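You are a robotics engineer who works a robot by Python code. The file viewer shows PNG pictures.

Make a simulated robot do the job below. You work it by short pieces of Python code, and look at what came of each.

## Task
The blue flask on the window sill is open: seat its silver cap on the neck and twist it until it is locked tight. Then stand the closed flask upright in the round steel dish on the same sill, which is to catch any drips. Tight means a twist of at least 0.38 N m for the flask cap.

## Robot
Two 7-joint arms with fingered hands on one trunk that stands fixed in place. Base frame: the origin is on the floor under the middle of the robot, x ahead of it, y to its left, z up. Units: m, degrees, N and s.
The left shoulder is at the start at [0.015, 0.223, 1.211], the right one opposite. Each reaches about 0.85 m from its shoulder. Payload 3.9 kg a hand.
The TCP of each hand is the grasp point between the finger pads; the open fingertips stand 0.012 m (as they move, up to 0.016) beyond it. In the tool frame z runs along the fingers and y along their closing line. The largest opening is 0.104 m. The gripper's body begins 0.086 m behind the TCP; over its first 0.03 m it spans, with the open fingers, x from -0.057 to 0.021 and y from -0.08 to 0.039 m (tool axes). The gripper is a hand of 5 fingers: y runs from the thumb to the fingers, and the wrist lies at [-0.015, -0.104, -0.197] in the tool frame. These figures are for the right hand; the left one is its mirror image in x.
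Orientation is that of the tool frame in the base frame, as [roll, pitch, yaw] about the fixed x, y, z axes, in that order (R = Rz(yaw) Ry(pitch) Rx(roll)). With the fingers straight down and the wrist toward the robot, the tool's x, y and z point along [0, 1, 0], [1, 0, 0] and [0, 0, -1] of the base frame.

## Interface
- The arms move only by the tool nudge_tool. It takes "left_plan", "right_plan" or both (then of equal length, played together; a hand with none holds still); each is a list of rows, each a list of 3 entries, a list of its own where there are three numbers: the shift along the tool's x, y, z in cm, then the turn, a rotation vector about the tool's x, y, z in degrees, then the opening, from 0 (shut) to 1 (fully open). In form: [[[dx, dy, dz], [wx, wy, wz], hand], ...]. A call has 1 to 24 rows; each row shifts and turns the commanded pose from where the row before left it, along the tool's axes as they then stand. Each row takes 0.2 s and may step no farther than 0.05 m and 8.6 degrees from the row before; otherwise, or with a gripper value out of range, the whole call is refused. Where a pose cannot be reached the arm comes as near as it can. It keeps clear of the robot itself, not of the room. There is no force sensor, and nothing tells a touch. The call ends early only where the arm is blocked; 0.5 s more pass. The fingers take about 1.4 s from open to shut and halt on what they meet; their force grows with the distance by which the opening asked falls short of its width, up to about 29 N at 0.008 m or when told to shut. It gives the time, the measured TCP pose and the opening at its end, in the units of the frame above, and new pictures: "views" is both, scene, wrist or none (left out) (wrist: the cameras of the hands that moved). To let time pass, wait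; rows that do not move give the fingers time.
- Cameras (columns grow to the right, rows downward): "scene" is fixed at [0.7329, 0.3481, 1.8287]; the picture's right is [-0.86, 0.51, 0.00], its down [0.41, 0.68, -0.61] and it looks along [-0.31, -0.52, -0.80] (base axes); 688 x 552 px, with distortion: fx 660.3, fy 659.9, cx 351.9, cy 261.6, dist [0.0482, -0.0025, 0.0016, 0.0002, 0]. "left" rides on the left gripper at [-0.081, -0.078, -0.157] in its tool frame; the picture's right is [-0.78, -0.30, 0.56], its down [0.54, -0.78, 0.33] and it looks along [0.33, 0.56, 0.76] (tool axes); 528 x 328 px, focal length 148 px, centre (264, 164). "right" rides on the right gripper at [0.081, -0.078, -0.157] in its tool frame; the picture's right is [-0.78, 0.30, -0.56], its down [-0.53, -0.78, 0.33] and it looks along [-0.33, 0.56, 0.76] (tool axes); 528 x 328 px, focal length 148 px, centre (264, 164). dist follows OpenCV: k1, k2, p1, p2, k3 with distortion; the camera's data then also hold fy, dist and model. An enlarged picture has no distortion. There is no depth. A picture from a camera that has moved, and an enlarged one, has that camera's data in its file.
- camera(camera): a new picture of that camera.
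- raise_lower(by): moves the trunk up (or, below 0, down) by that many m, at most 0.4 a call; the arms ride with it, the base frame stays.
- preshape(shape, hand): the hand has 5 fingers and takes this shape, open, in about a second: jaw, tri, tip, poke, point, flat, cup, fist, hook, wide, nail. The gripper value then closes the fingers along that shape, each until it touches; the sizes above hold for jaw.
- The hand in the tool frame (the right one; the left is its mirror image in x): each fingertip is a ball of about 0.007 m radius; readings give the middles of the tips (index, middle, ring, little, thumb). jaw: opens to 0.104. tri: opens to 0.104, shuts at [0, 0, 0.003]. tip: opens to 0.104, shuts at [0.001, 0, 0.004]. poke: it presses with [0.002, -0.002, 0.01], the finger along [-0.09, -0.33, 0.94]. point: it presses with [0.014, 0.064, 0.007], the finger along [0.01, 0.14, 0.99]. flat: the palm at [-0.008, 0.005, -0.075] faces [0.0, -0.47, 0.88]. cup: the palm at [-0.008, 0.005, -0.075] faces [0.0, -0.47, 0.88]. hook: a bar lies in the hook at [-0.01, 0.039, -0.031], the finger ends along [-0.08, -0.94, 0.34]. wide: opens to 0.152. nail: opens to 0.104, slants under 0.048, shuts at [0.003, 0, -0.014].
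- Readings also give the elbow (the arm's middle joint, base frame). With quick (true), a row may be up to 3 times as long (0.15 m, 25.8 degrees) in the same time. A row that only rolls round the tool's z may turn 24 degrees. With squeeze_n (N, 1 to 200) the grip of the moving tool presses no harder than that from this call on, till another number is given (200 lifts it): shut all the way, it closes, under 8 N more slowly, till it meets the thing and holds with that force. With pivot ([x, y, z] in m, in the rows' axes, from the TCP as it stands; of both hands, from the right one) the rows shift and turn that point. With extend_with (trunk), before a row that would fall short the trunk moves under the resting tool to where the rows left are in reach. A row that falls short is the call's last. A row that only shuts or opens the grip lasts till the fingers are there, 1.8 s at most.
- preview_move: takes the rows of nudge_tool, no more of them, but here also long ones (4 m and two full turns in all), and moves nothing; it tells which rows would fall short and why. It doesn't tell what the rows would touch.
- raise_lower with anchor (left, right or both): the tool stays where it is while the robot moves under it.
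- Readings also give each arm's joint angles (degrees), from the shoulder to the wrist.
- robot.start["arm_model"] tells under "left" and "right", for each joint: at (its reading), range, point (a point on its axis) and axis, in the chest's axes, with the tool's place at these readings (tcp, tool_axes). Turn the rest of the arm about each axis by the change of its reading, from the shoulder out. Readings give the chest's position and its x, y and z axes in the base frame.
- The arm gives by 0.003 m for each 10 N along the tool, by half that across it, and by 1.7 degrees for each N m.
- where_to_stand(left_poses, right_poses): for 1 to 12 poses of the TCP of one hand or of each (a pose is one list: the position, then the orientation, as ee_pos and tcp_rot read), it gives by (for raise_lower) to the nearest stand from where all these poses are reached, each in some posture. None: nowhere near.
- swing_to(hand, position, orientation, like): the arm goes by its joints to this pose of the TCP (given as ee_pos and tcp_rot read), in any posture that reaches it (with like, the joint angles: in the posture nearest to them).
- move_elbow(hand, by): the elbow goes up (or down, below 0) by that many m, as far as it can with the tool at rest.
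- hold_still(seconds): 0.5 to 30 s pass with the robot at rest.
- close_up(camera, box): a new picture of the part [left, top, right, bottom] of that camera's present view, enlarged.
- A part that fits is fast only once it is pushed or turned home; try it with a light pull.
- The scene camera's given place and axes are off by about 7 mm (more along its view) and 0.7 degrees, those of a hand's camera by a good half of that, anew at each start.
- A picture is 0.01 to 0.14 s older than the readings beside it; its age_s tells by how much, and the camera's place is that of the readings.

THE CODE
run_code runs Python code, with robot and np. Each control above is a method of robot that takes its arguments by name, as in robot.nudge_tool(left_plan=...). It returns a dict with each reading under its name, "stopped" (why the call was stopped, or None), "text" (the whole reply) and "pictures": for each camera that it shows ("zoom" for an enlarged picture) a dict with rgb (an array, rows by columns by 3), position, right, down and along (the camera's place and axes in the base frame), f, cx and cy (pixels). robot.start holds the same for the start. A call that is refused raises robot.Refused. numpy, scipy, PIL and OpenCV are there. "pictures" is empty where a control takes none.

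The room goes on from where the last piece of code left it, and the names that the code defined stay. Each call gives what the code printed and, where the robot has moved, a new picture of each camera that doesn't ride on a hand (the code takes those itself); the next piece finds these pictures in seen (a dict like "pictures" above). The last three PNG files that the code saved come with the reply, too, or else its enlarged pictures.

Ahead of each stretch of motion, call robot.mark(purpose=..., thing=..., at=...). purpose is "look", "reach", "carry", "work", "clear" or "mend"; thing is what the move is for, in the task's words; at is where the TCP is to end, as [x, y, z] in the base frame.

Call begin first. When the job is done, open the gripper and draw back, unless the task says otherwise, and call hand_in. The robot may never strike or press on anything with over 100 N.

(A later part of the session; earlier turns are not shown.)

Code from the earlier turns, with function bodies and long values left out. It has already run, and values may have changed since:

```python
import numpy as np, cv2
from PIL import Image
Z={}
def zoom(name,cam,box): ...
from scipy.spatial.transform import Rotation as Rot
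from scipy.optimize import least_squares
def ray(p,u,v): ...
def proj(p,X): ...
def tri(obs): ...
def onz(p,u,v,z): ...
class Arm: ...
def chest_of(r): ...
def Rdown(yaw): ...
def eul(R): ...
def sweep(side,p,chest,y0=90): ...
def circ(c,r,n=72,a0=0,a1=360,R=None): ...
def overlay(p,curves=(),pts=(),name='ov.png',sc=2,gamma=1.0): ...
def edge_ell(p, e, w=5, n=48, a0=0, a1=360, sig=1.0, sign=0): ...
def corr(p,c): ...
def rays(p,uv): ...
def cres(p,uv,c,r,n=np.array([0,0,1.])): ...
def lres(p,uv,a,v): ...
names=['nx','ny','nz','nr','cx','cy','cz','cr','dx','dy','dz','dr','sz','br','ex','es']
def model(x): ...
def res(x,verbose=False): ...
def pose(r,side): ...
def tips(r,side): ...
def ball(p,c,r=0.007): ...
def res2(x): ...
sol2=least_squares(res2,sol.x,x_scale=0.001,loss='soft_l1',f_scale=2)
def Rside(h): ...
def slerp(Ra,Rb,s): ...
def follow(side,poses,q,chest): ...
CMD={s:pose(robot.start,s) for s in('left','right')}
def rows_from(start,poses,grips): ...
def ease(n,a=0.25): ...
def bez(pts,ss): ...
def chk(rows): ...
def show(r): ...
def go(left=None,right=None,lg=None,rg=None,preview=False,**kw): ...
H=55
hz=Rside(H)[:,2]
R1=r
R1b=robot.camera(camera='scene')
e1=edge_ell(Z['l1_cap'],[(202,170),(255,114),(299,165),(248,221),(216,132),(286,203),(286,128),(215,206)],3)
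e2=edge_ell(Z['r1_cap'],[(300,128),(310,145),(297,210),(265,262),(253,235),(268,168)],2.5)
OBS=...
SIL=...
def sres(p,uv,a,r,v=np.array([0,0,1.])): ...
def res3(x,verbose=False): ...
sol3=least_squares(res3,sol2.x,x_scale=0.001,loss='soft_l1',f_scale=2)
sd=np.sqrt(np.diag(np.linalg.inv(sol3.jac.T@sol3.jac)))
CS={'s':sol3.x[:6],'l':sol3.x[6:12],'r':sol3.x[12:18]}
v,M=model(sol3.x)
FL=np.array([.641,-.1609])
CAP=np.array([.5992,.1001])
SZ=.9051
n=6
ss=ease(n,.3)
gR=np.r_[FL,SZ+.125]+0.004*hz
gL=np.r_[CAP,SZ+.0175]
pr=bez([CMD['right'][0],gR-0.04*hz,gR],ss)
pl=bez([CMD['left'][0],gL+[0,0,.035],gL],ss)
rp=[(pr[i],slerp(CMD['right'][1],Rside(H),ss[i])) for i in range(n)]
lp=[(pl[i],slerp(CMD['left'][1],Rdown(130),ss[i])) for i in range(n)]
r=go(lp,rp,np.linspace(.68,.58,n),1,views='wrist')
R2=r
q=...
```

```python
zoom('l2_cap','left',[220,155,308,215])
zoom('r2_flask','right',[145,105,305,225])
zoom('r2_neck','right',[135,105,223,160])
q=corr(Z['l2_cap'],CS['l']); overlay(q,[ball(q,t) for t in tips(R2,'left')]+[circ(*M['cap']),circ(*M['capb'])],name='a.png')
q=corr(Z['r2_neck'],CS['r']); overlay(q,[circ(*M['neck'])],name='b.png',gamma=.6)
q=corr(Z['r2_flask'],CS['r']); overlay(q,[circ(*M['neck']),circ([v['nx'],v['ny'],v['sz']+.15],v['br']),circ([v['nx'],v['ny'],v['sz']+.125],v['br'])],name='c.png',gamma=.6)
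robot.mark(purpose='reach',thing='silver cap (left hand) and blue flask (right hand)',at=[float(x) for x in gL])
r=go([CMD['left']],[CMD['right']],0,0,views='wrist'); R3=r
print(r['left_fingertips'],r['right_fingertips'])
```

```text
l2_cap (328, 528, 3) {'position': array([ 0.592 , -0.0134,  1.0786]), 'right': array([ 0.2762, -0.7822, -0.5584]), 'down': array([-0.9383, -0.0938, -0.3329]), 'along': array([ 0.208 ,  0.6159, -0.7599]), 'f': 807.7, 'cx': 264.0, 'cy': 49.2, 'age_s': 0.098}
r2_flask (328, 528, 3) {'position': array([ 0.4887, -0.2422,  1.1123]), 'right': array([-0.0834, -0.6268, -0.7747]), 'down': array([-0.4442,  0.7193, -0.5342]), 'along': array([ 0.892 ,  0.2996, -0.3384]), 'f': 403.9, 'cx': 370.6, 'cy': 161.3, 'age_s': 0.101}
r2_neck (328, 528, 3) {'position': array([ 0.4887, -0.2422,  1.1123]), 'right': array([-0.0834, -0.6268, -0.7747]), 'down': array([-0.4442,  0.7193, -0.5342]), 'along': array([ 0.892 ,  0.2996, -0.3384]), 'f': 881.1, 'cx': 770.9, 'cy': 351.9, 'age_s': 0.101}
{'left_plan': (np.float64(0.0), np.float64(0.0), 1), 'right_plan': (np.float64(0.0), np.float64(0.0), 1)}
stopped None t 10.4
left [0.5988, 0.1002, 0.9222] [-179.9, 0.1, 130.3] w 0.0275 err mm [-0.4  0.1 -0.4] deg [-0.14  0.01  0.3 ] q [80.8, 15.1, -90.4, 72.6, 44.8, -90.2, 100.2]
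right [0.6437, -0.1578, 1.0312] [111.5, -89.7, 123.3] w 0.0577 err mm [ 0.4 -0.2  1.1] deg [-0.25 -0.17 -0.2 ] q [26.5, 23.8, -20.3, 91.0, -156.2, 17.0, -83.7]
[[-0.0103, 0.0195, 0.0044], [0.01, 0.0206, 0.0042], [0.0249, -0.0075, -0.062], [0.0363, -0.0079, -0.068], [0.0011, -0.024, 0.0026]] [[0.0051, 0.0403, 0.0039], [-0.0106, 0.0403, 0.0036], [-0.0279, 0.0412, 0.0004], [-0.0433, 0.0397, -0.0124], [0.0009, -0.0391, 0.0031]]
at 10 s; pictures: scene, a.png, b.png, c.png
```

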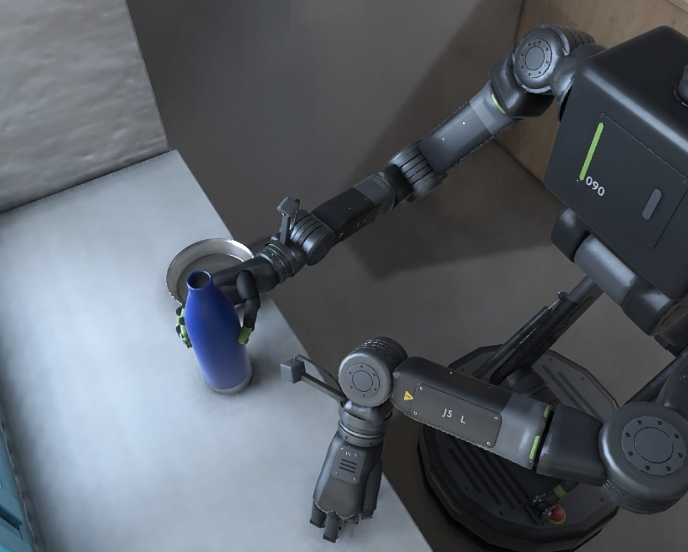

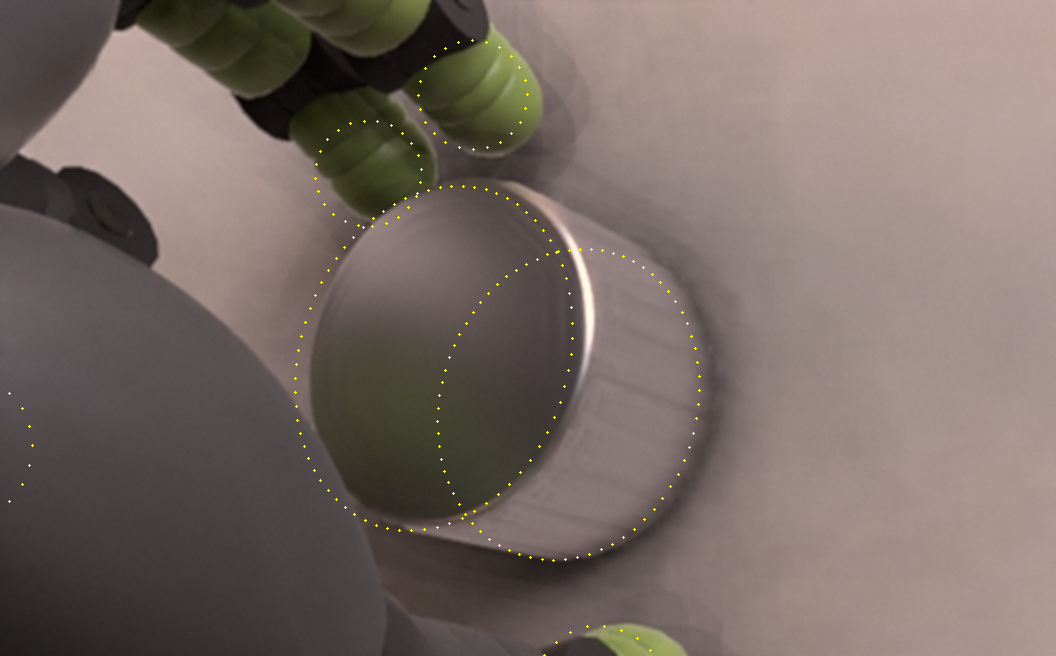

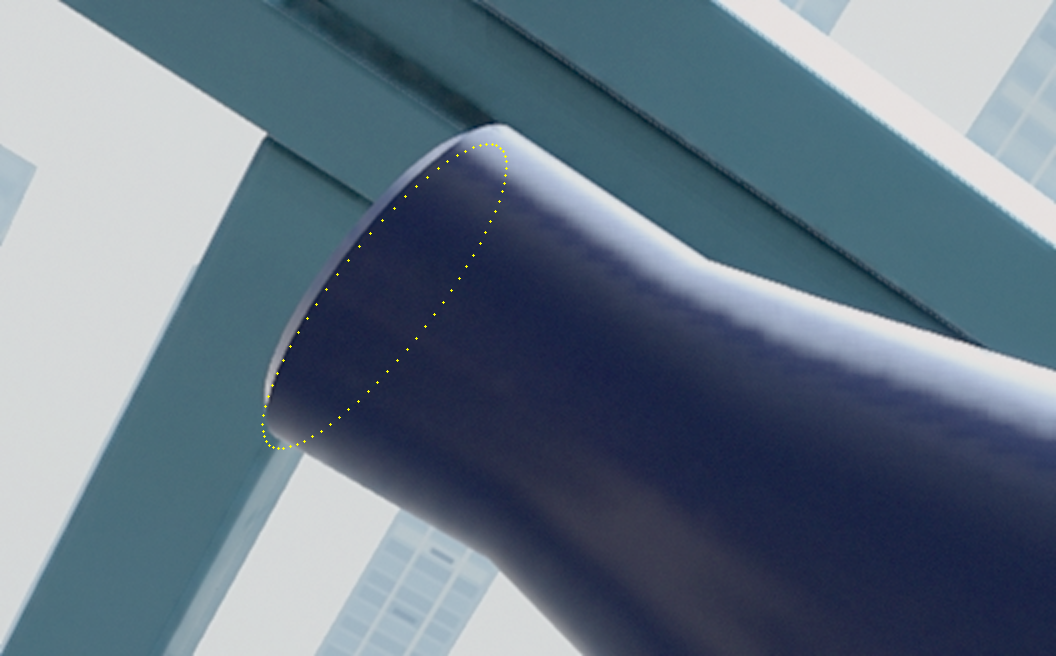

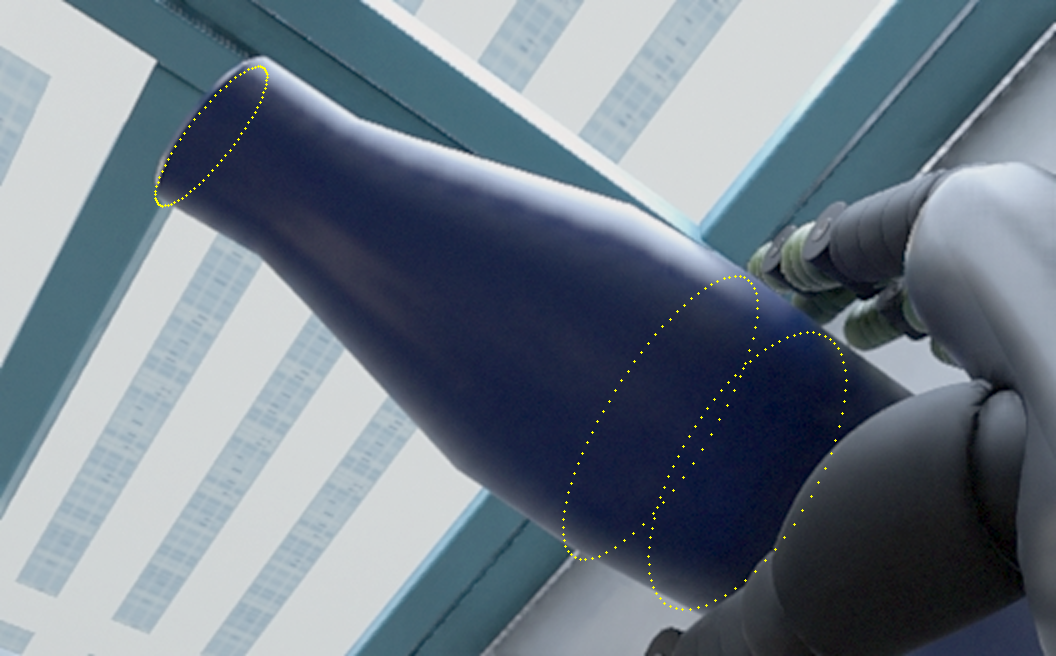

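```python
for r_,nm,s in((robot.start,'l_cap','left'),(R1,'l1_cap','left'),(R2,'l2_cap','left'),(robot.start,'r_cap','right'),(R1,'r1_cap','right'),(R2,'r2_neck','right')):
    p,R=pose(r_,s); z=Z[nm]; print(s,R.T@(z['position']-p),R.T@z['right'],R.T@z['along'])
zoom('l3_cap','left',[220,155,308,215])
zoom('r3_flask','right',[145,105,305,225])
zoom('r3_neck','right',[135,105,223,160])
zoom('s3_flask','scene',[140,225,310,405])
def side(a,b,name,g=1):
    im=np.hstack([Z[a]['rgb'],Z[b]['rgb']]); im=(255*(im/255.)**g).astype(np.uint8); return im
Image.fromarray(np.vstack([side('l2_cap','l3_cap',0),side('r2_flask','r3_flask',0,.6),side('r2_neck','r3_neck',0,.6)])).save('a.png')
Image.fromarray(side('s_flask','s3_flask',0)).save('b.png')
q=corr(Z['l3_cap'],CS['l']); overlay(q,[ball(q,t) for t in tips(R3,'left')]+[circ(*M['cap']),circ(*M['capb'])],name='c.png')
```

```text
left [-0.0809 -0.078  -0.1572] [-0.7755 -0.2969  0.5571] [0.3344 0.5553 0.7614]
left [-0.081  -0.0773 -0.1588] [-0.7761 -0.2963  0.5566] [0.3342 0.5553 0.7616]
left [-0.0824 -0.0789 -0.156 ] [-0.7742 -0.2943  0.5603] [0.3365 0.5583 0.7583]
right [ 0.0827 -0.0786 -0.1577] [-0.7764  0.2963 -0.5563] [-0.3337  0.5557  0.7616]
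right [ 0.0808 -0.0785 -0.1571] [-0.7767  0.2934 -0.5574] [-0.3361  0.5553  0.7608]
right [ 0.0803 -0.078  -0.1586] [-0.7765  0.2951 -0.5567] [-0.3335  0.557   0.7605]
l3_cap (328, 528, 3) {'position': array([ 0.592 , -0.0133,  1.0784]), 'right': array([ 0.2761, -0.7822, -0.5585]), 'down': array([-0.9384, -0.0938, -0.3327]), 'along': array([ 0.2079,  0.6159, -0.7599]), 'f': 807.7, 'cx': 264.0, 'cy': 49.2, 'age_s': 0.108}
r3_flask (328, 528, 3) {'position': array([ 0.4879, -0.2401,  1.1123]), 'right': array([-0.0778, -0.6303, -0.7724]), 'down': array([-0.4431,  0.7159, -0.5396]), 'along': array([ 0.8931,  0.3002, -0.3349]), 'f': 403.9, 'cx': 370.6, 'cy': 161.3, 'age_s': 0.111}
r3_neck (328, 528, 3) {'position': array([ 0.4879, -0.2401,  1.1123]), 'right': array([-0.0778, -0.6303, -0.7724]), 'down': array([-0.4431,  0.7159, -0.5396]), 'along': array([ 0.8931,  0.3002, -0.3349]), 'f': 881.1, 'cx': 770.9, 'cy': 351.9, 'age_s': 0.111}
s3_flask (548, 688, 3) {'position': array([0.7329, 0.3481, 1.8287]), 'right': array([-0.858 ,  0.5137,  0.    ]), 'down': array([ 0.4088,  0.6827, -0.6056]), 'along': array([-0.3111, -0.5196, -0.7958]), 'f': 2014.1, 'cx': 729.1, 'cy': 111.6, 'age_s': 0.103}
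at 10 s; pictures: a.png, b.png, c.png
```

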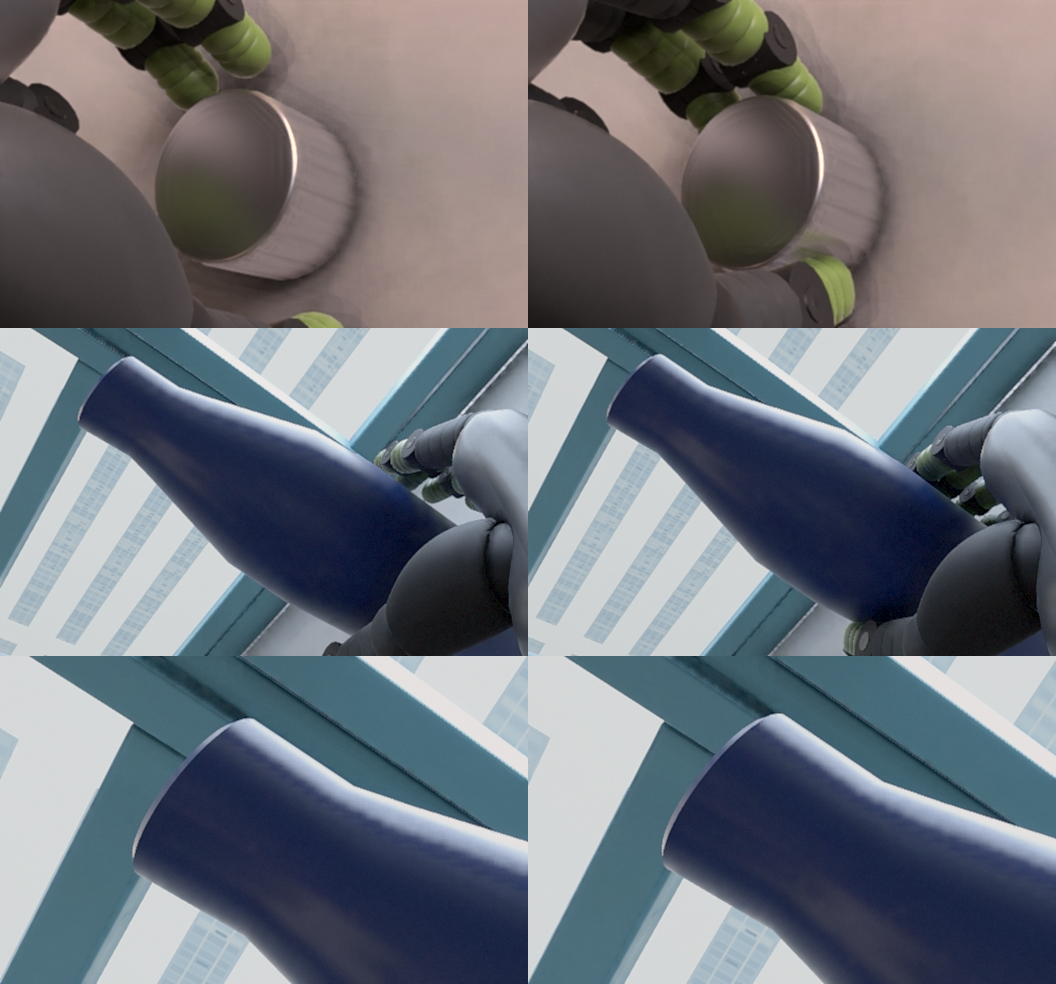

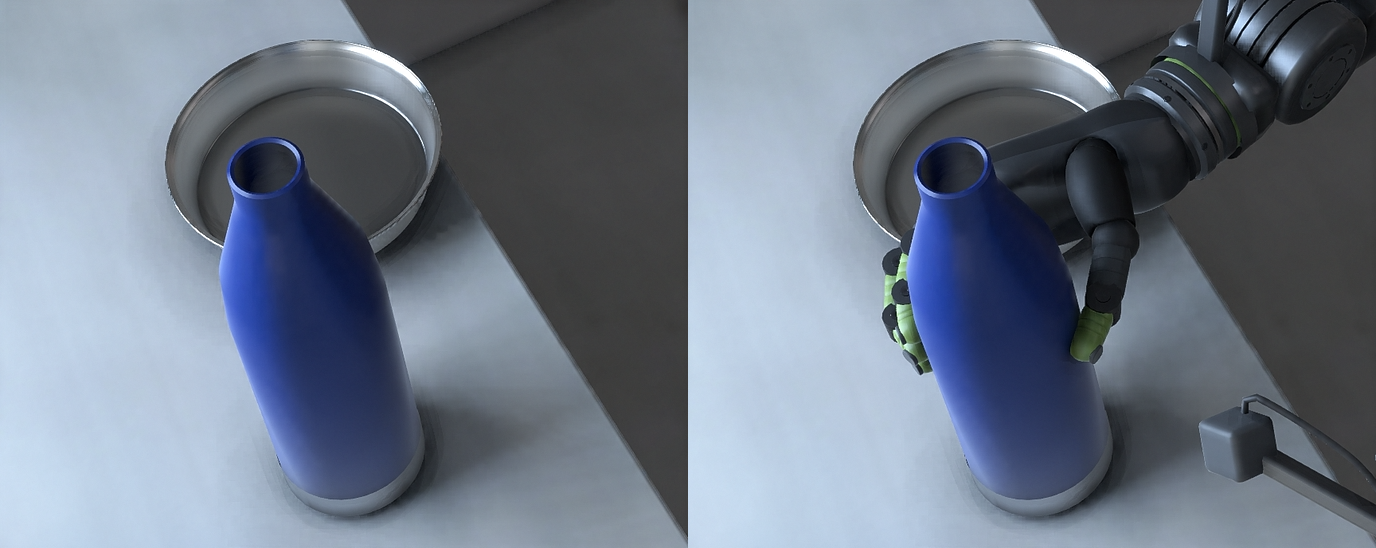

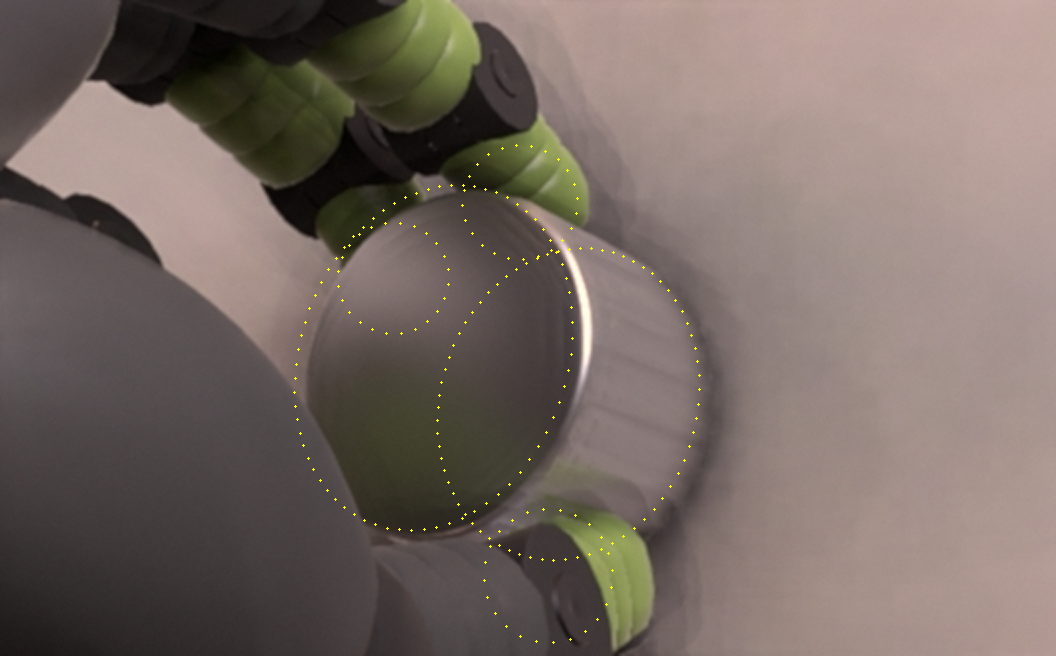

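```python
T=np.array([.578,.045]); H2=65; Y0=165
def mk(n=18):
    sl=ease(n,.2)
    p0=CMD['left'][0]; pe=np.r_[T,1.187]
    pl=bez([p0,p0+[0,0,.2],[.595,.115,1.24],[.585,.08,1.205],pe],sl)
    lp=[(pl[i],slerp(CMD['left'][1],Rdown(Y0),np.clip((sl[i]-.05)/.95,0,1))) for i in range(n)]
    m=n-3; sr=np.r_[0,0,ease(m,.3),1]
    q0=CMD['right'][0]; qe=np.r_[T,q0[2]-.0005]+.004*Rside(H2)[:,2]
    pr=q0+(qe-q0)*np.clip((sr-.01)/.98,0,1)[:,None]
    k=np.clip((np.arange(n)-1)/m,0,1); pr[:,2]+=0.013*np.minimum(1,np.minimum(k,1-k)/.2)
    rp=[(pr[i],slerp(CMD['right'][1],Rside(H2),sr[i])) for i in range(n)]
    return lp,rp
lp,rp=mk()
for (a,Ra),(b,Rb) in zip(lp,rp):
    ptsL=a+np.array([[0,0,.018],[0,-.04,-.02],[0,-.06,-.08],[-.081,-.078,-.157],[.015,-.104,-.197]])@Ra.T
    top=b[2]+.125
    d=[np.hypot(max(0,np.linalg.norm(x[:2]-b[:2])-(.036 if x[2]<top-.04 else .02)),max(0,x[2]-top)) for x in ptsL]
    print(a,b,np.round(d,3))
r=go(lp,rp,0,0,preview=True)
for y1 in(-10,-20):
    pv=[lp[5],lp[11],lp[-1],(np.r_[T,1.155],Rdown(Y0))]+[(np.r_[T,1.155],Rdown(y)) for y in np.linspace(Y0,y1,20)[1:]]
    pr_=[rp[5],rp[11]]+[rp[-1]]*21
    r=go(pv,pr_,0,0,preview=True)
```

```text
[0.5992 0.1001 0.9285] [ 0.6433 -0.1576  1.0301] [0.225 0.208 0.201 0.118 0.222]
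[0.5992 0.1001 0.9395] [ 0.6433 -0.1576  1.0301] [0.226 0.208 0.201 0.118 0.222]
[0.5992 0.1002 0.9557] [ 0.6425 -0.1551  1.0344] [0.223 0.204 0.197 0.115 0.217]
[0.5991 0.1005 0.977 ] [ 0.64   -0.147   1.0387] [0.215 0.194 0.186 0.121 0.205]
[0.5989 0.1008 0.9989] [ 0.6364 -0.1353  1.043 ] [0.203 0.181 0.172 0.108 0.19 ]
[0.5987 0.1011 1.0208] [ 0.6317 -0.1201  1.043 ] [0.188 0.164 0.154 0.092 0.176]
[0.5985 0.1015 1.0427] [ 0.626  -0.1014  1.043 ] [0.169 0.143 0.133 0.079 0.163]
[0.5981 0.1018 1.0645] [ 0.6202 -0.0826  1.0429] [0.15  0.123 0.127 0.076 0.156]
[0.5976 0.1021 1.0864] [ 0.6144 -0.0639  1.0429] [0.131 0.102 0.106 0.084 0.155]
[0.597  0.1021 1.1083] [ 0.6086 -0.0451  1.0428] [0.112 0.097 0.087 0.1   0.16 ]
[0.5961 0.1018 1.1301] [ 0.6028 -0.0264  1.0428] [0.092 0.076 0.076 0.12  0.171]
[0.595  0.1007 1.1519] [ 0.597  -0.0076  1.0427] [0.088 0.055 0.076 0.142 0.187]
[0.5933 0.0982 1.1736] [0.5913 0.0111 1.0427] [0.067 0.041 0.088 0.165 0.206]
[0.5903 0.0917 1.1941] [0.5866 0.0264 1.0427] [0.046 0.047 0.106 0.188 0.226]
[0.5847 0.074  1.2011] [0.583  0.038  1.0383] [0.026 0.058 0.118 0.205 0.241]
[0.5811 0.0596 1.195 ] [0.5805 0.0461 1.0339] [0.018 0.056 0.119 0.209 0.244]
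[0.579  0.0501 1.1897] [0.5797 0.0486 1.0296] [0.017 0.058 0.121 0.213 0.247]
[0.578 0.045 1.187] [0.5797 0.0486 1.0296] [0.014 0.058 0.121 0.212 0.246]
{'left_plan': (np.float64(2.19), np.float64(2.46), 18), 'right_plan': (np.float64(1.96), np.float64(0.89), 18)}
every row is in reach
left fingertips at the last pose, as now bent (base frame): [[0.594, 0.06, 1.182], [0.575, 0.066, 1.182], [0.553, 0.042, 1.248], [0.542, 0.044, 1.254], [0.572, 0.02, 1.183]]
right fingertips at the last pose, as now bent (base frame): [[0.618, 0.034, 1.035], [0.618, 0.034, 1.019], [0.617, 0.03, 1.002], [0.611, 0.02, 0.987], [0.546, 0.067, 1.031]]
{'left_plan': (np.float64(13.12), np.float64(14.76), 23), 'right_plan': (np.float64(11.78), np.float64(5.35), 23)}
every row is in reach
left fingertips at the last pose, as now bent (base frame): [[0.566, 0.025, 1.149], [0.585, 0.021, 1.149], [0.605, 0.046, 1.215], [0.616, 0.045, 1.221], [0.584, 0.067, 1.15]]
right fingertips at the last pose, as now bent (base frame): [[0.618, 0.034, 1.035], [0.618, 0.034, 1.019], [0.617, 0.03, 1.002], [0.611, 0.02, 0.987], [0.546, 0.067, 1.031]]
{'left_plan': (np.float64(13.12), np.float64(14.76), 23), 'right_plan': (np.float64(11.78), np.float64(5.35), 23)}
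every row is in reach
left fingertips at the last pose, as now bent (base frame): [[0.563, 0.028, 1.149], [0.581, 0.02, 1.149], [0.605, 0.041, 1.215], [0.616, 0.039, 1.221], [0.588, 0.066, 1.15]]
right fingertips at the last pose, as now bent (base frame): [[0.618, 0.034, 1.035], [0.618, 0.034, 1.019], [0.617, 0.03, 1.002], [0.611, 0.02, 0.987], [0.546, 0.067, 1.031]]
at 10 s; pictures: scene
```

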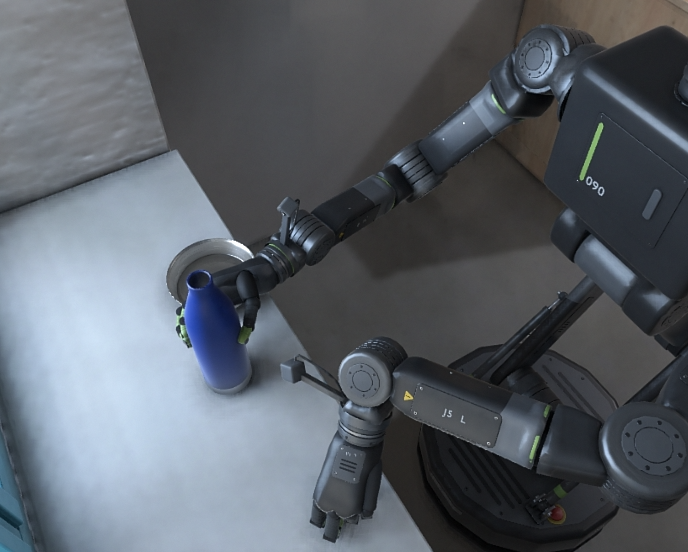

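```python
robot.mark(purpose='carry',thing='silver cap over the neck of the blue flask, flask to the front middle of the sill',at=[float(x) for x in lp[-1][0]])
r=go(lp,rp,0,0,views='wrist'); R4=r
print(r['text'])
for k in('left','right'): overlay(r['pictures'][k],name=k+'4.png',gamma=.8)
```

```text
{'left_plan': (np.float64(2.19), np.float64(2.46), 18), 'right_plan': (np.float64(1.96), np.float64(0.89), 18)}
stopped None t 15.2
left [0.579, 0.0445, 1.1858] [-180.0, 0.2, 165.2] w 0.0269 err mm [ 1.  -0.5 -1.2] deg [-0.05 -0.19  0.2 ] q [112.9, -10.7, -99.9, 33.9, 78.1, -115.8, 108.7]
right [0.5817, 0.0476, 1.0314] [93.5, -89.8, 151.2] w 0.0562 err mm [ 2.  -1.   1.8] deg [-0.1  -0.18 -0.3 ] q [20.3, -4.0, -21.0, 95.8, -164.7, 25.4, -100.8]
clock: 15.2
left_ee_pos: [0.579, 0.0445, 1.1858]
left_tcp_rot: [-180.0, 0.2, 165.2]
left_width: 0.0269
left_shape: tri
left_fingertips: [[-0.0086, 0.021, 0.0041], [0.01, 0.0206, 0.0042], [0.0249, -0.0046, -0.0643], [0.0364, -0.0063, -0.0716], [-0.0008, -0.0242, 0.0028]]
left_joint angles: [112.9, -10.7, -99.9, 33.9, 78.1, -115.8, 108.7]
left_elbow: [0.3127, 0.1432, 1.3244]
right_ee_pos: [0.5817, 0.0476, 1.0314]
right_tcp_rot: [93.5, -89.8, 151.2]
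right_width: 0.0562
right_shape: jaw
right_fingertips: [[0.0051, 0.0403, 0.0039], [-0.0106, 0.0403, 0.0036], [-0.0279, 0.0412, 0.0004], [-0.0433, 0.0397, -0.0124], [0.0003, -0.0389, 0.0029]]
right_joint angles: [20.3, -4.0, -21.0, 95.8, -164.7, 25.4, -100.8]
right_elbow: [0.1404, -0.1939, 0.9054]
left joints allow a turn about the tool's z of: [170.0, 0.0]
right joints allow a turn about the tool's z of: [10.0, -140.0]
trunk travel left (down, up): [-0.325, 0.066]
chest position: [-0.0227, -0.0003, 1.2082]
chest axes: [[0.9998, 0.0, -0.0199], [0.0, 1.0, 0.0002], [0.0199, -0.0002, 0.9998]]
at 15 s; pictures: scene, left4.png, right4.png
```

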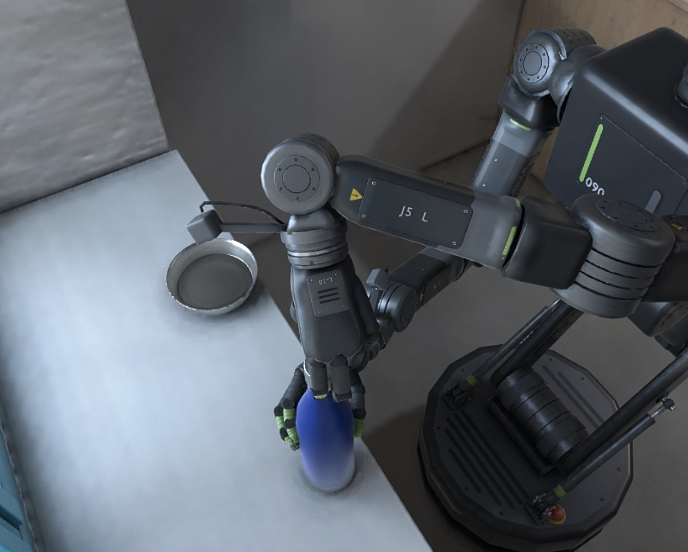

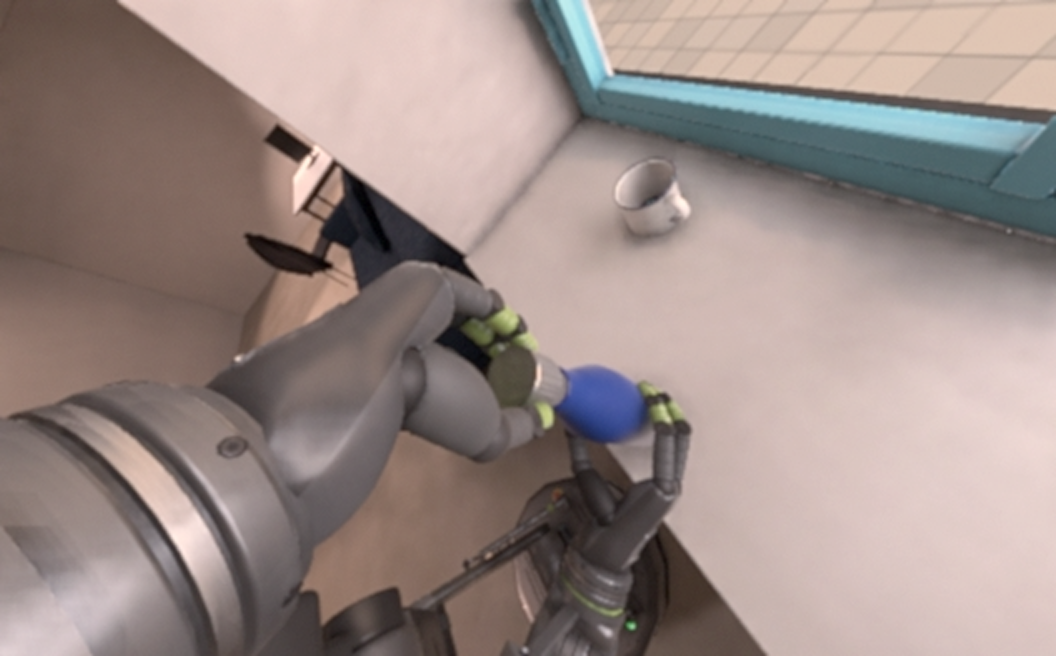

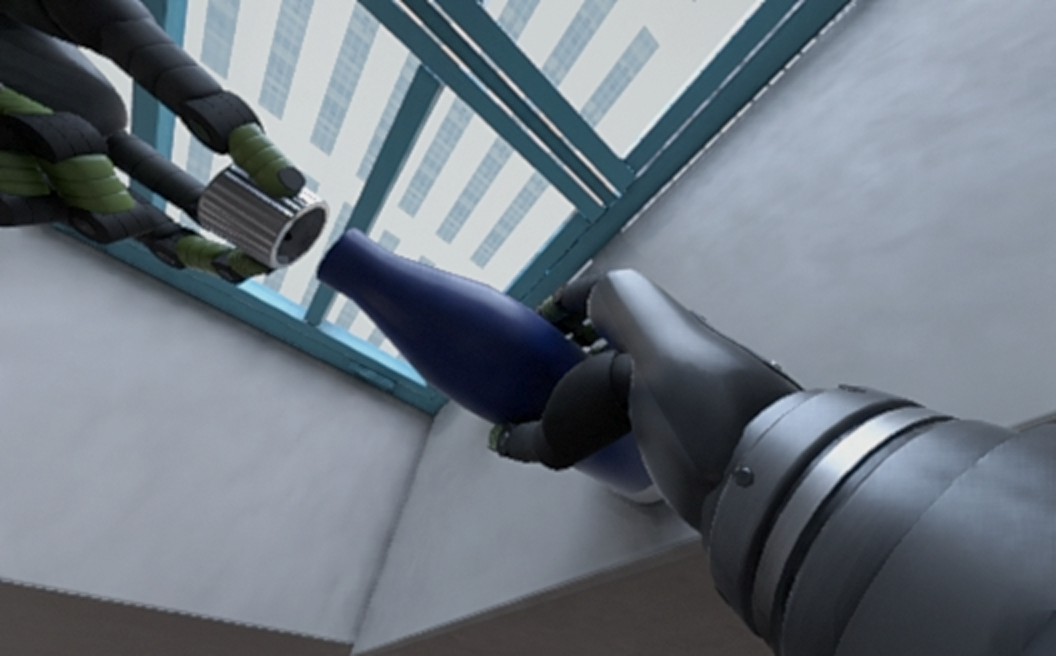

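```python
zoom('l4','left',[236,158,324,213])
zoom('r4','right',[95,78,215,160])
zoom('r4_neck','right',[135,105,223,160])
zoom('r4_flask','right',[145,105,305,225])
zoom('l4_cap','left',[220,155,308,215])
zoom('s4','scene',[270,370,400,500])
overlay(Z['l4'],name='a.png');overlay(Z['r4'],name='b.png',gamma=.7)
Image.fromarray(np.vstack([side('l3_cap','l4_cap',0),side('r3_flask','r4_flask',0,.6),side('r3_neck','r4_neck',0,.6)])).save('c.png')
```

```text
l4 (328, 528, 3) {'position': array([ 0.6371, -0.0527,  1.344 ]), 'right': array([ 0.6757, -0.4844, -0.5558]), 'down': array([-0.715 , -0.6141, -0.3341]), 'along': array([-0.1795,  0.6231, -0.7612]), 'f': 881.1, 'cx': 168.6, 'cy': 35.8, 'age_s': 0.11}
r4 (328, 528, 3) {'position': array([ 0.442 , -0.0617,  1.1119]), 'right': array([ 0.0321, -0.6317, -0.7746]), 'down': array([-0.5576,  0.6319, -0.5384]), 'along': array([ 0.8295,  0.4492, -0.3319]), 'f': 591.0, 'cx': 700.0, 'cy': 344.0, 'age_s': 0.113}
r4_neck (328, 528, 3) {'position': array([ 0.442 , -0.0617,  1.1119]), 'right': array([ 0.0321, -0.6317, -0.7746]), 'down': array([-0.5576,  0.6319, -0.5384]), 'along': array([ 0.8295,  0.4492, -0.3319]), 'f': 881.1, 'cx': 770.9, 'cy': 351.9, 'age_s': 0.113}
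r4_flask (328, 528, 3) {'position': array([ 0.442 , -0.0617,  1.1119]), 'right': array([ 0.0321, -0.6317, -0.7746]), 'down': array([-0.5576,  0.6319, -0.5384]), 'along': array([ 0.8295,  0.4492, -0.3319]), 'f': 403.9, 'cx': 370.6, 'cy': 161.3, 'age_s': 0.113}
l4_cap (328, 528, 3) {'position': array([ 0.6371, -0.0527,  1.344 ]), 'right': array([ 0.6757, -0.4844, -0.5558]), 'down': array([-0.715 , -0.6141, -0.3341]), 'along': array([-0.1795,  0.6231, -0.7612]), 'f': 807.7, 'cx': 264.0, 'cy': 49.2, 'age_s': 0.11}
s4 (548, 688, 3) {'position': array([0.7329, 0.3481, 1.8287]), 'right': array([-0.858 ,  0.5137,  0.    ]), 'down': array([ 0.4088,  0.6827, -0.6056]), 'along': array([-0.3111, -0.5196, -0.7958]), 'f': 2813.6, 'cx': 415.6, 'cy': -460.8, 'age_s': 0.104}
at 15 s; pictures: a.png, b.png, c.png
```

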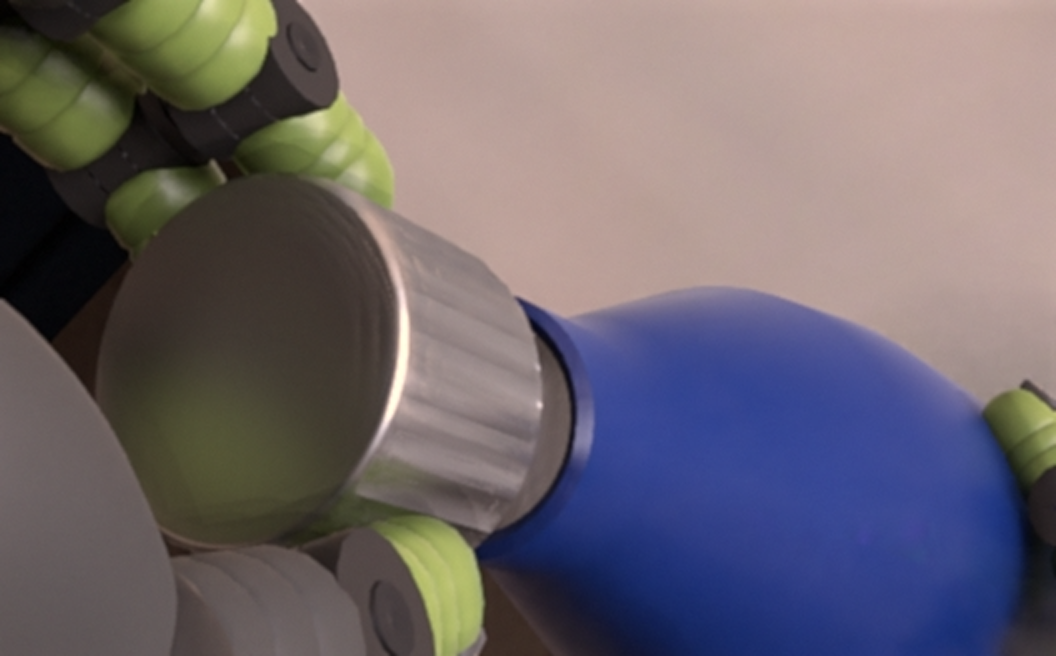

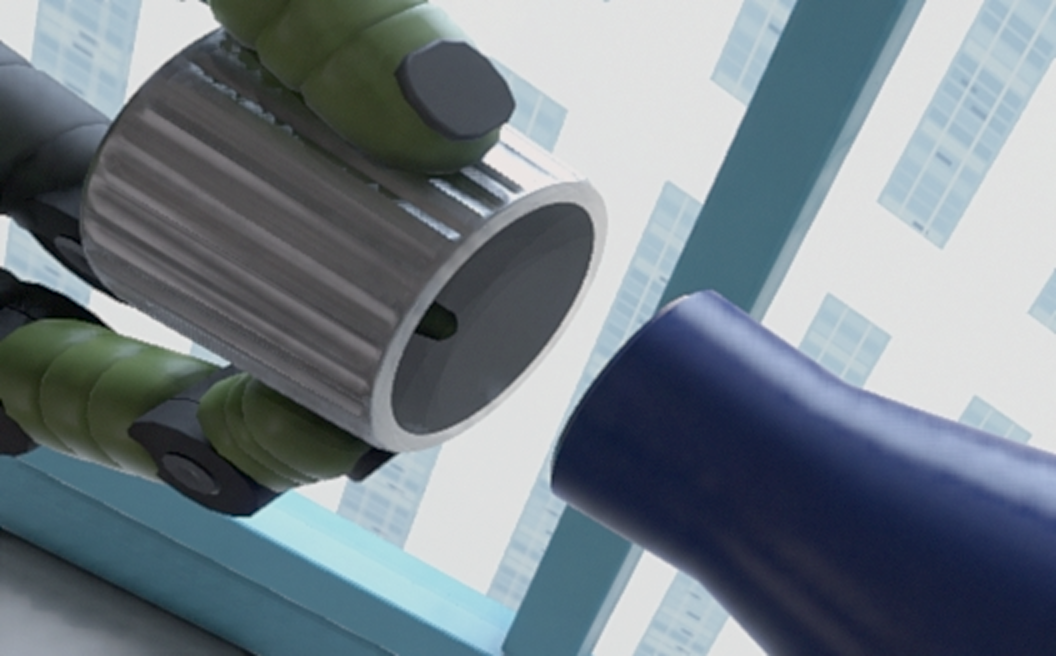

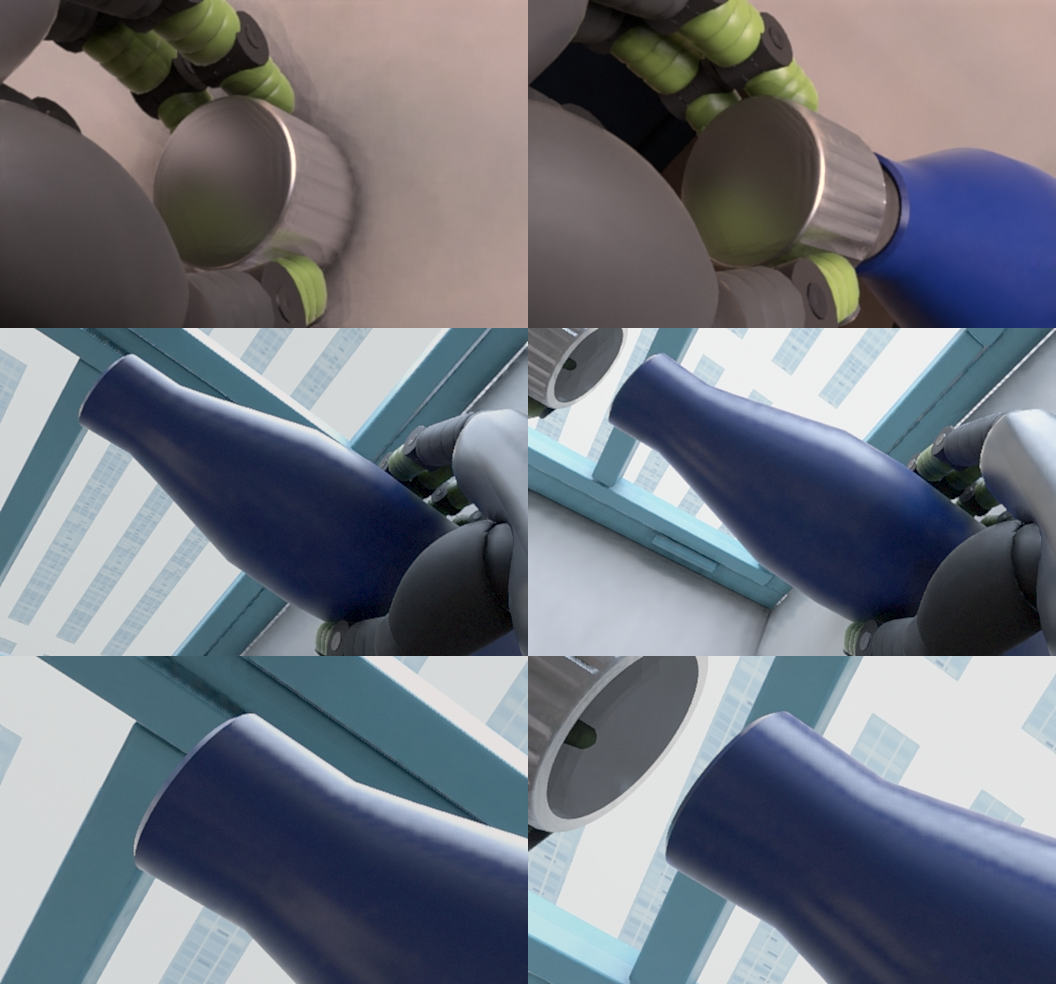

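```python
def h2(a): return (np.array(a,float)+.5)/2-.5
MOUNT={'left':(np.array([-.081,-.078,-.157]),np.array([-.7757,-.2965,.557]),np.array([.334,.5555,.7615])),
       'right':(np.array([.081,-.078,-.157]),np.array([-.7762,.2960,-.5567]),np.array([-.334,.5555,.7615]))}
def fixcam(p,r,side):
    t,R=pose(r,side); m=MOUNT[side]; q=dict(p); a=m[2]/np.linalg.norm(m[2]); rt=m[1]-a*(a@m[1]); rt/=np.linalg.norm(rt)
    q['position']=t+R@m[0]; q['right']=R@rt; q['along']=R@a; q['down']=R@np.cross(a,rt); return q
l_top=edge_ell(Z['l4'],h2([(100,385),(275,174),(410,330),(350,495),(215,545),(140,255),(375,225)]),2.5)
l_bot=h2([(490,270),(520,305),(541,380),(535,450),(497,528)])
l_neck=h2([(522,298),(560,325),(592,400),(590,450),(555,510),(485,553)])
r_bo=edge_ell(Z['r4'],h2([(371,415),(400,451),(450,437),(540,365),(600,260),(607,220),(580,181),(520,200),(440,275),(385,365)]),2)
r_bi=edge_ell(Z['r4'],h2([(391,405),(420,435),(500,395),(575,290),(594,235),(570,203),(490,240),(415,330)]),2)
r_top=h2([(218,30),(160,70),(105,135),(82,215),(95,272)])
r_neck=h2([(552,475),(560,440),(600,370),(660,312),(700,291)]); r_ns=h2([(740,310),(815,362),(572,504),(680,568)])
r_cs=h2([(140,310),(220,357),(330,420),(520,132),(565,165)])
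def f4(x,verbose=False):
    ql=corr(fixcam(Z['l4'],R4,'left'),CS['l']+x[:6]); qr=corr(fixcam(Z['r4'],R4,'right'),CS['r']+x[6:12])
    cb=x[12:15]; n_=np.array([x[15],x[16],1.]);n_/=np.linalg.norm(n_); nk=x[17:20]; cr,ci,ch,nr=x[20:24]
    parts={'ltop':cres(ql,l_top,cb+ch*n_,cr-.0002,n_),'lbot':cres(ql,l_bot,cb,cr,n_),'lneck':cres(ql,l_neck,nk-[0,0,.0005],nr),
      'rbo':cres(qr,r_bo,cb,cr,n_),'rbi':cres(qr,r_bi,cb,ci,n_),'rtop':cres(qr,r_top,cb+ch*n_,cr-.0002,n_),'rneck':cres(qr,r_neck,nk,nr-.0003),
      'rns':sres(qr,r_ns,nk,nr),'rcs':sres(qr,r_cs,cb,cr,n_)}
    if verbose:
        for k,a in parts.items(): print(k,np.round(a.mean()*1000,2),np.round(a.std()*1000,2))
        return ql,qr
    pri=np.r_[x[:3]/.0015,x[3:6]/.004,x[6:9]/.0015,x[9:12]/.004,(cr-.0192)/.0002,(ch-.0276)/.0007,(nr-.0155)/.0002]
    return np.concatenate([pri]+[a/.0002/max(1,np.sqrt(len(a)/8)) for a in parts.values()])
s4=least_squares(f4,np.r_[np.zeros(12),.579,.0445,1.168,0,0,.579,.045,1.155,.0192,.016,.0276,.0155],x_scale=.001,loss='soft_l1')
x=s4.x; ql,qr=f4(x,True); C=np.linalg.inv(s4.jac.T@s4.jac)
D=np.zeros((3,24));D[:,12:15]=-np.eye(3);D[:,17:20]=np.eye(3)
print('cam',x[:12]);print('cap bottom',x[12:15],'tilt deg',np.degrees(x[15:17]),np.degrees(np.sqrt(np.diag(C)[15:17])),'neck',x[17:20],'sizes',x[20:]);print('neck-cap',D@x,np.sqrt(np.diag(D@C@D.T)))
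n_=np.array([x[15],x[16],1.]);n_/=np.linalg.norm(n_)
Rn=Rot.align_vectors([n_],[[0,0,1]])[0].as_matrix()
cv_=[circ(x[12:15],x[20],R=Rn),circ(x[12:15],x[21],R=Rn),circ(x[12:15]+x[22]*n_,x[20],R=Rn),circ(x[17:20],x[23])]
overlay(ql,cv_,name='a.png');overlay(qr,cv_,name='b.png',gamma=.7)
q=corr(Z['s4'],CS['s']); overlay(q,[circ([x[17],x[18],SZ+.002],.036),circ([x[17],x[18],SZ+.15],.036)],name='c.png',sc=2)
```

```text
ltop -0.04 0.42
lbot -0.01 0.2
lneck 0.05 0.16
rbo -0.05 0.08
rbi 0.01 0.05
rtop -0.04 0.06
rneck 0.04 0.16
rns 0.01 0.07
rcs 0.24 0.11
cam [-0.0011  0.0008 -0.0001 -0.001   0.0002 -0.0005  0.0003 -0.0004  0.0015
  0.0004  0.0007  0.0005]
cap bottom [0.5787 0.0422 1.1708] tilt deg [0.239  0.2995] [0.3068 0.3154] neck [0.5808 0.042  1.1557] sizes [0.0193 0.0165 0.0269 0.0156]
neck-cap [ 0.0021 -0.0002 -0.0151] [0.0002 0.0002 0.0002]
at 15 s; pictures: a.png, b.png, c.png
```

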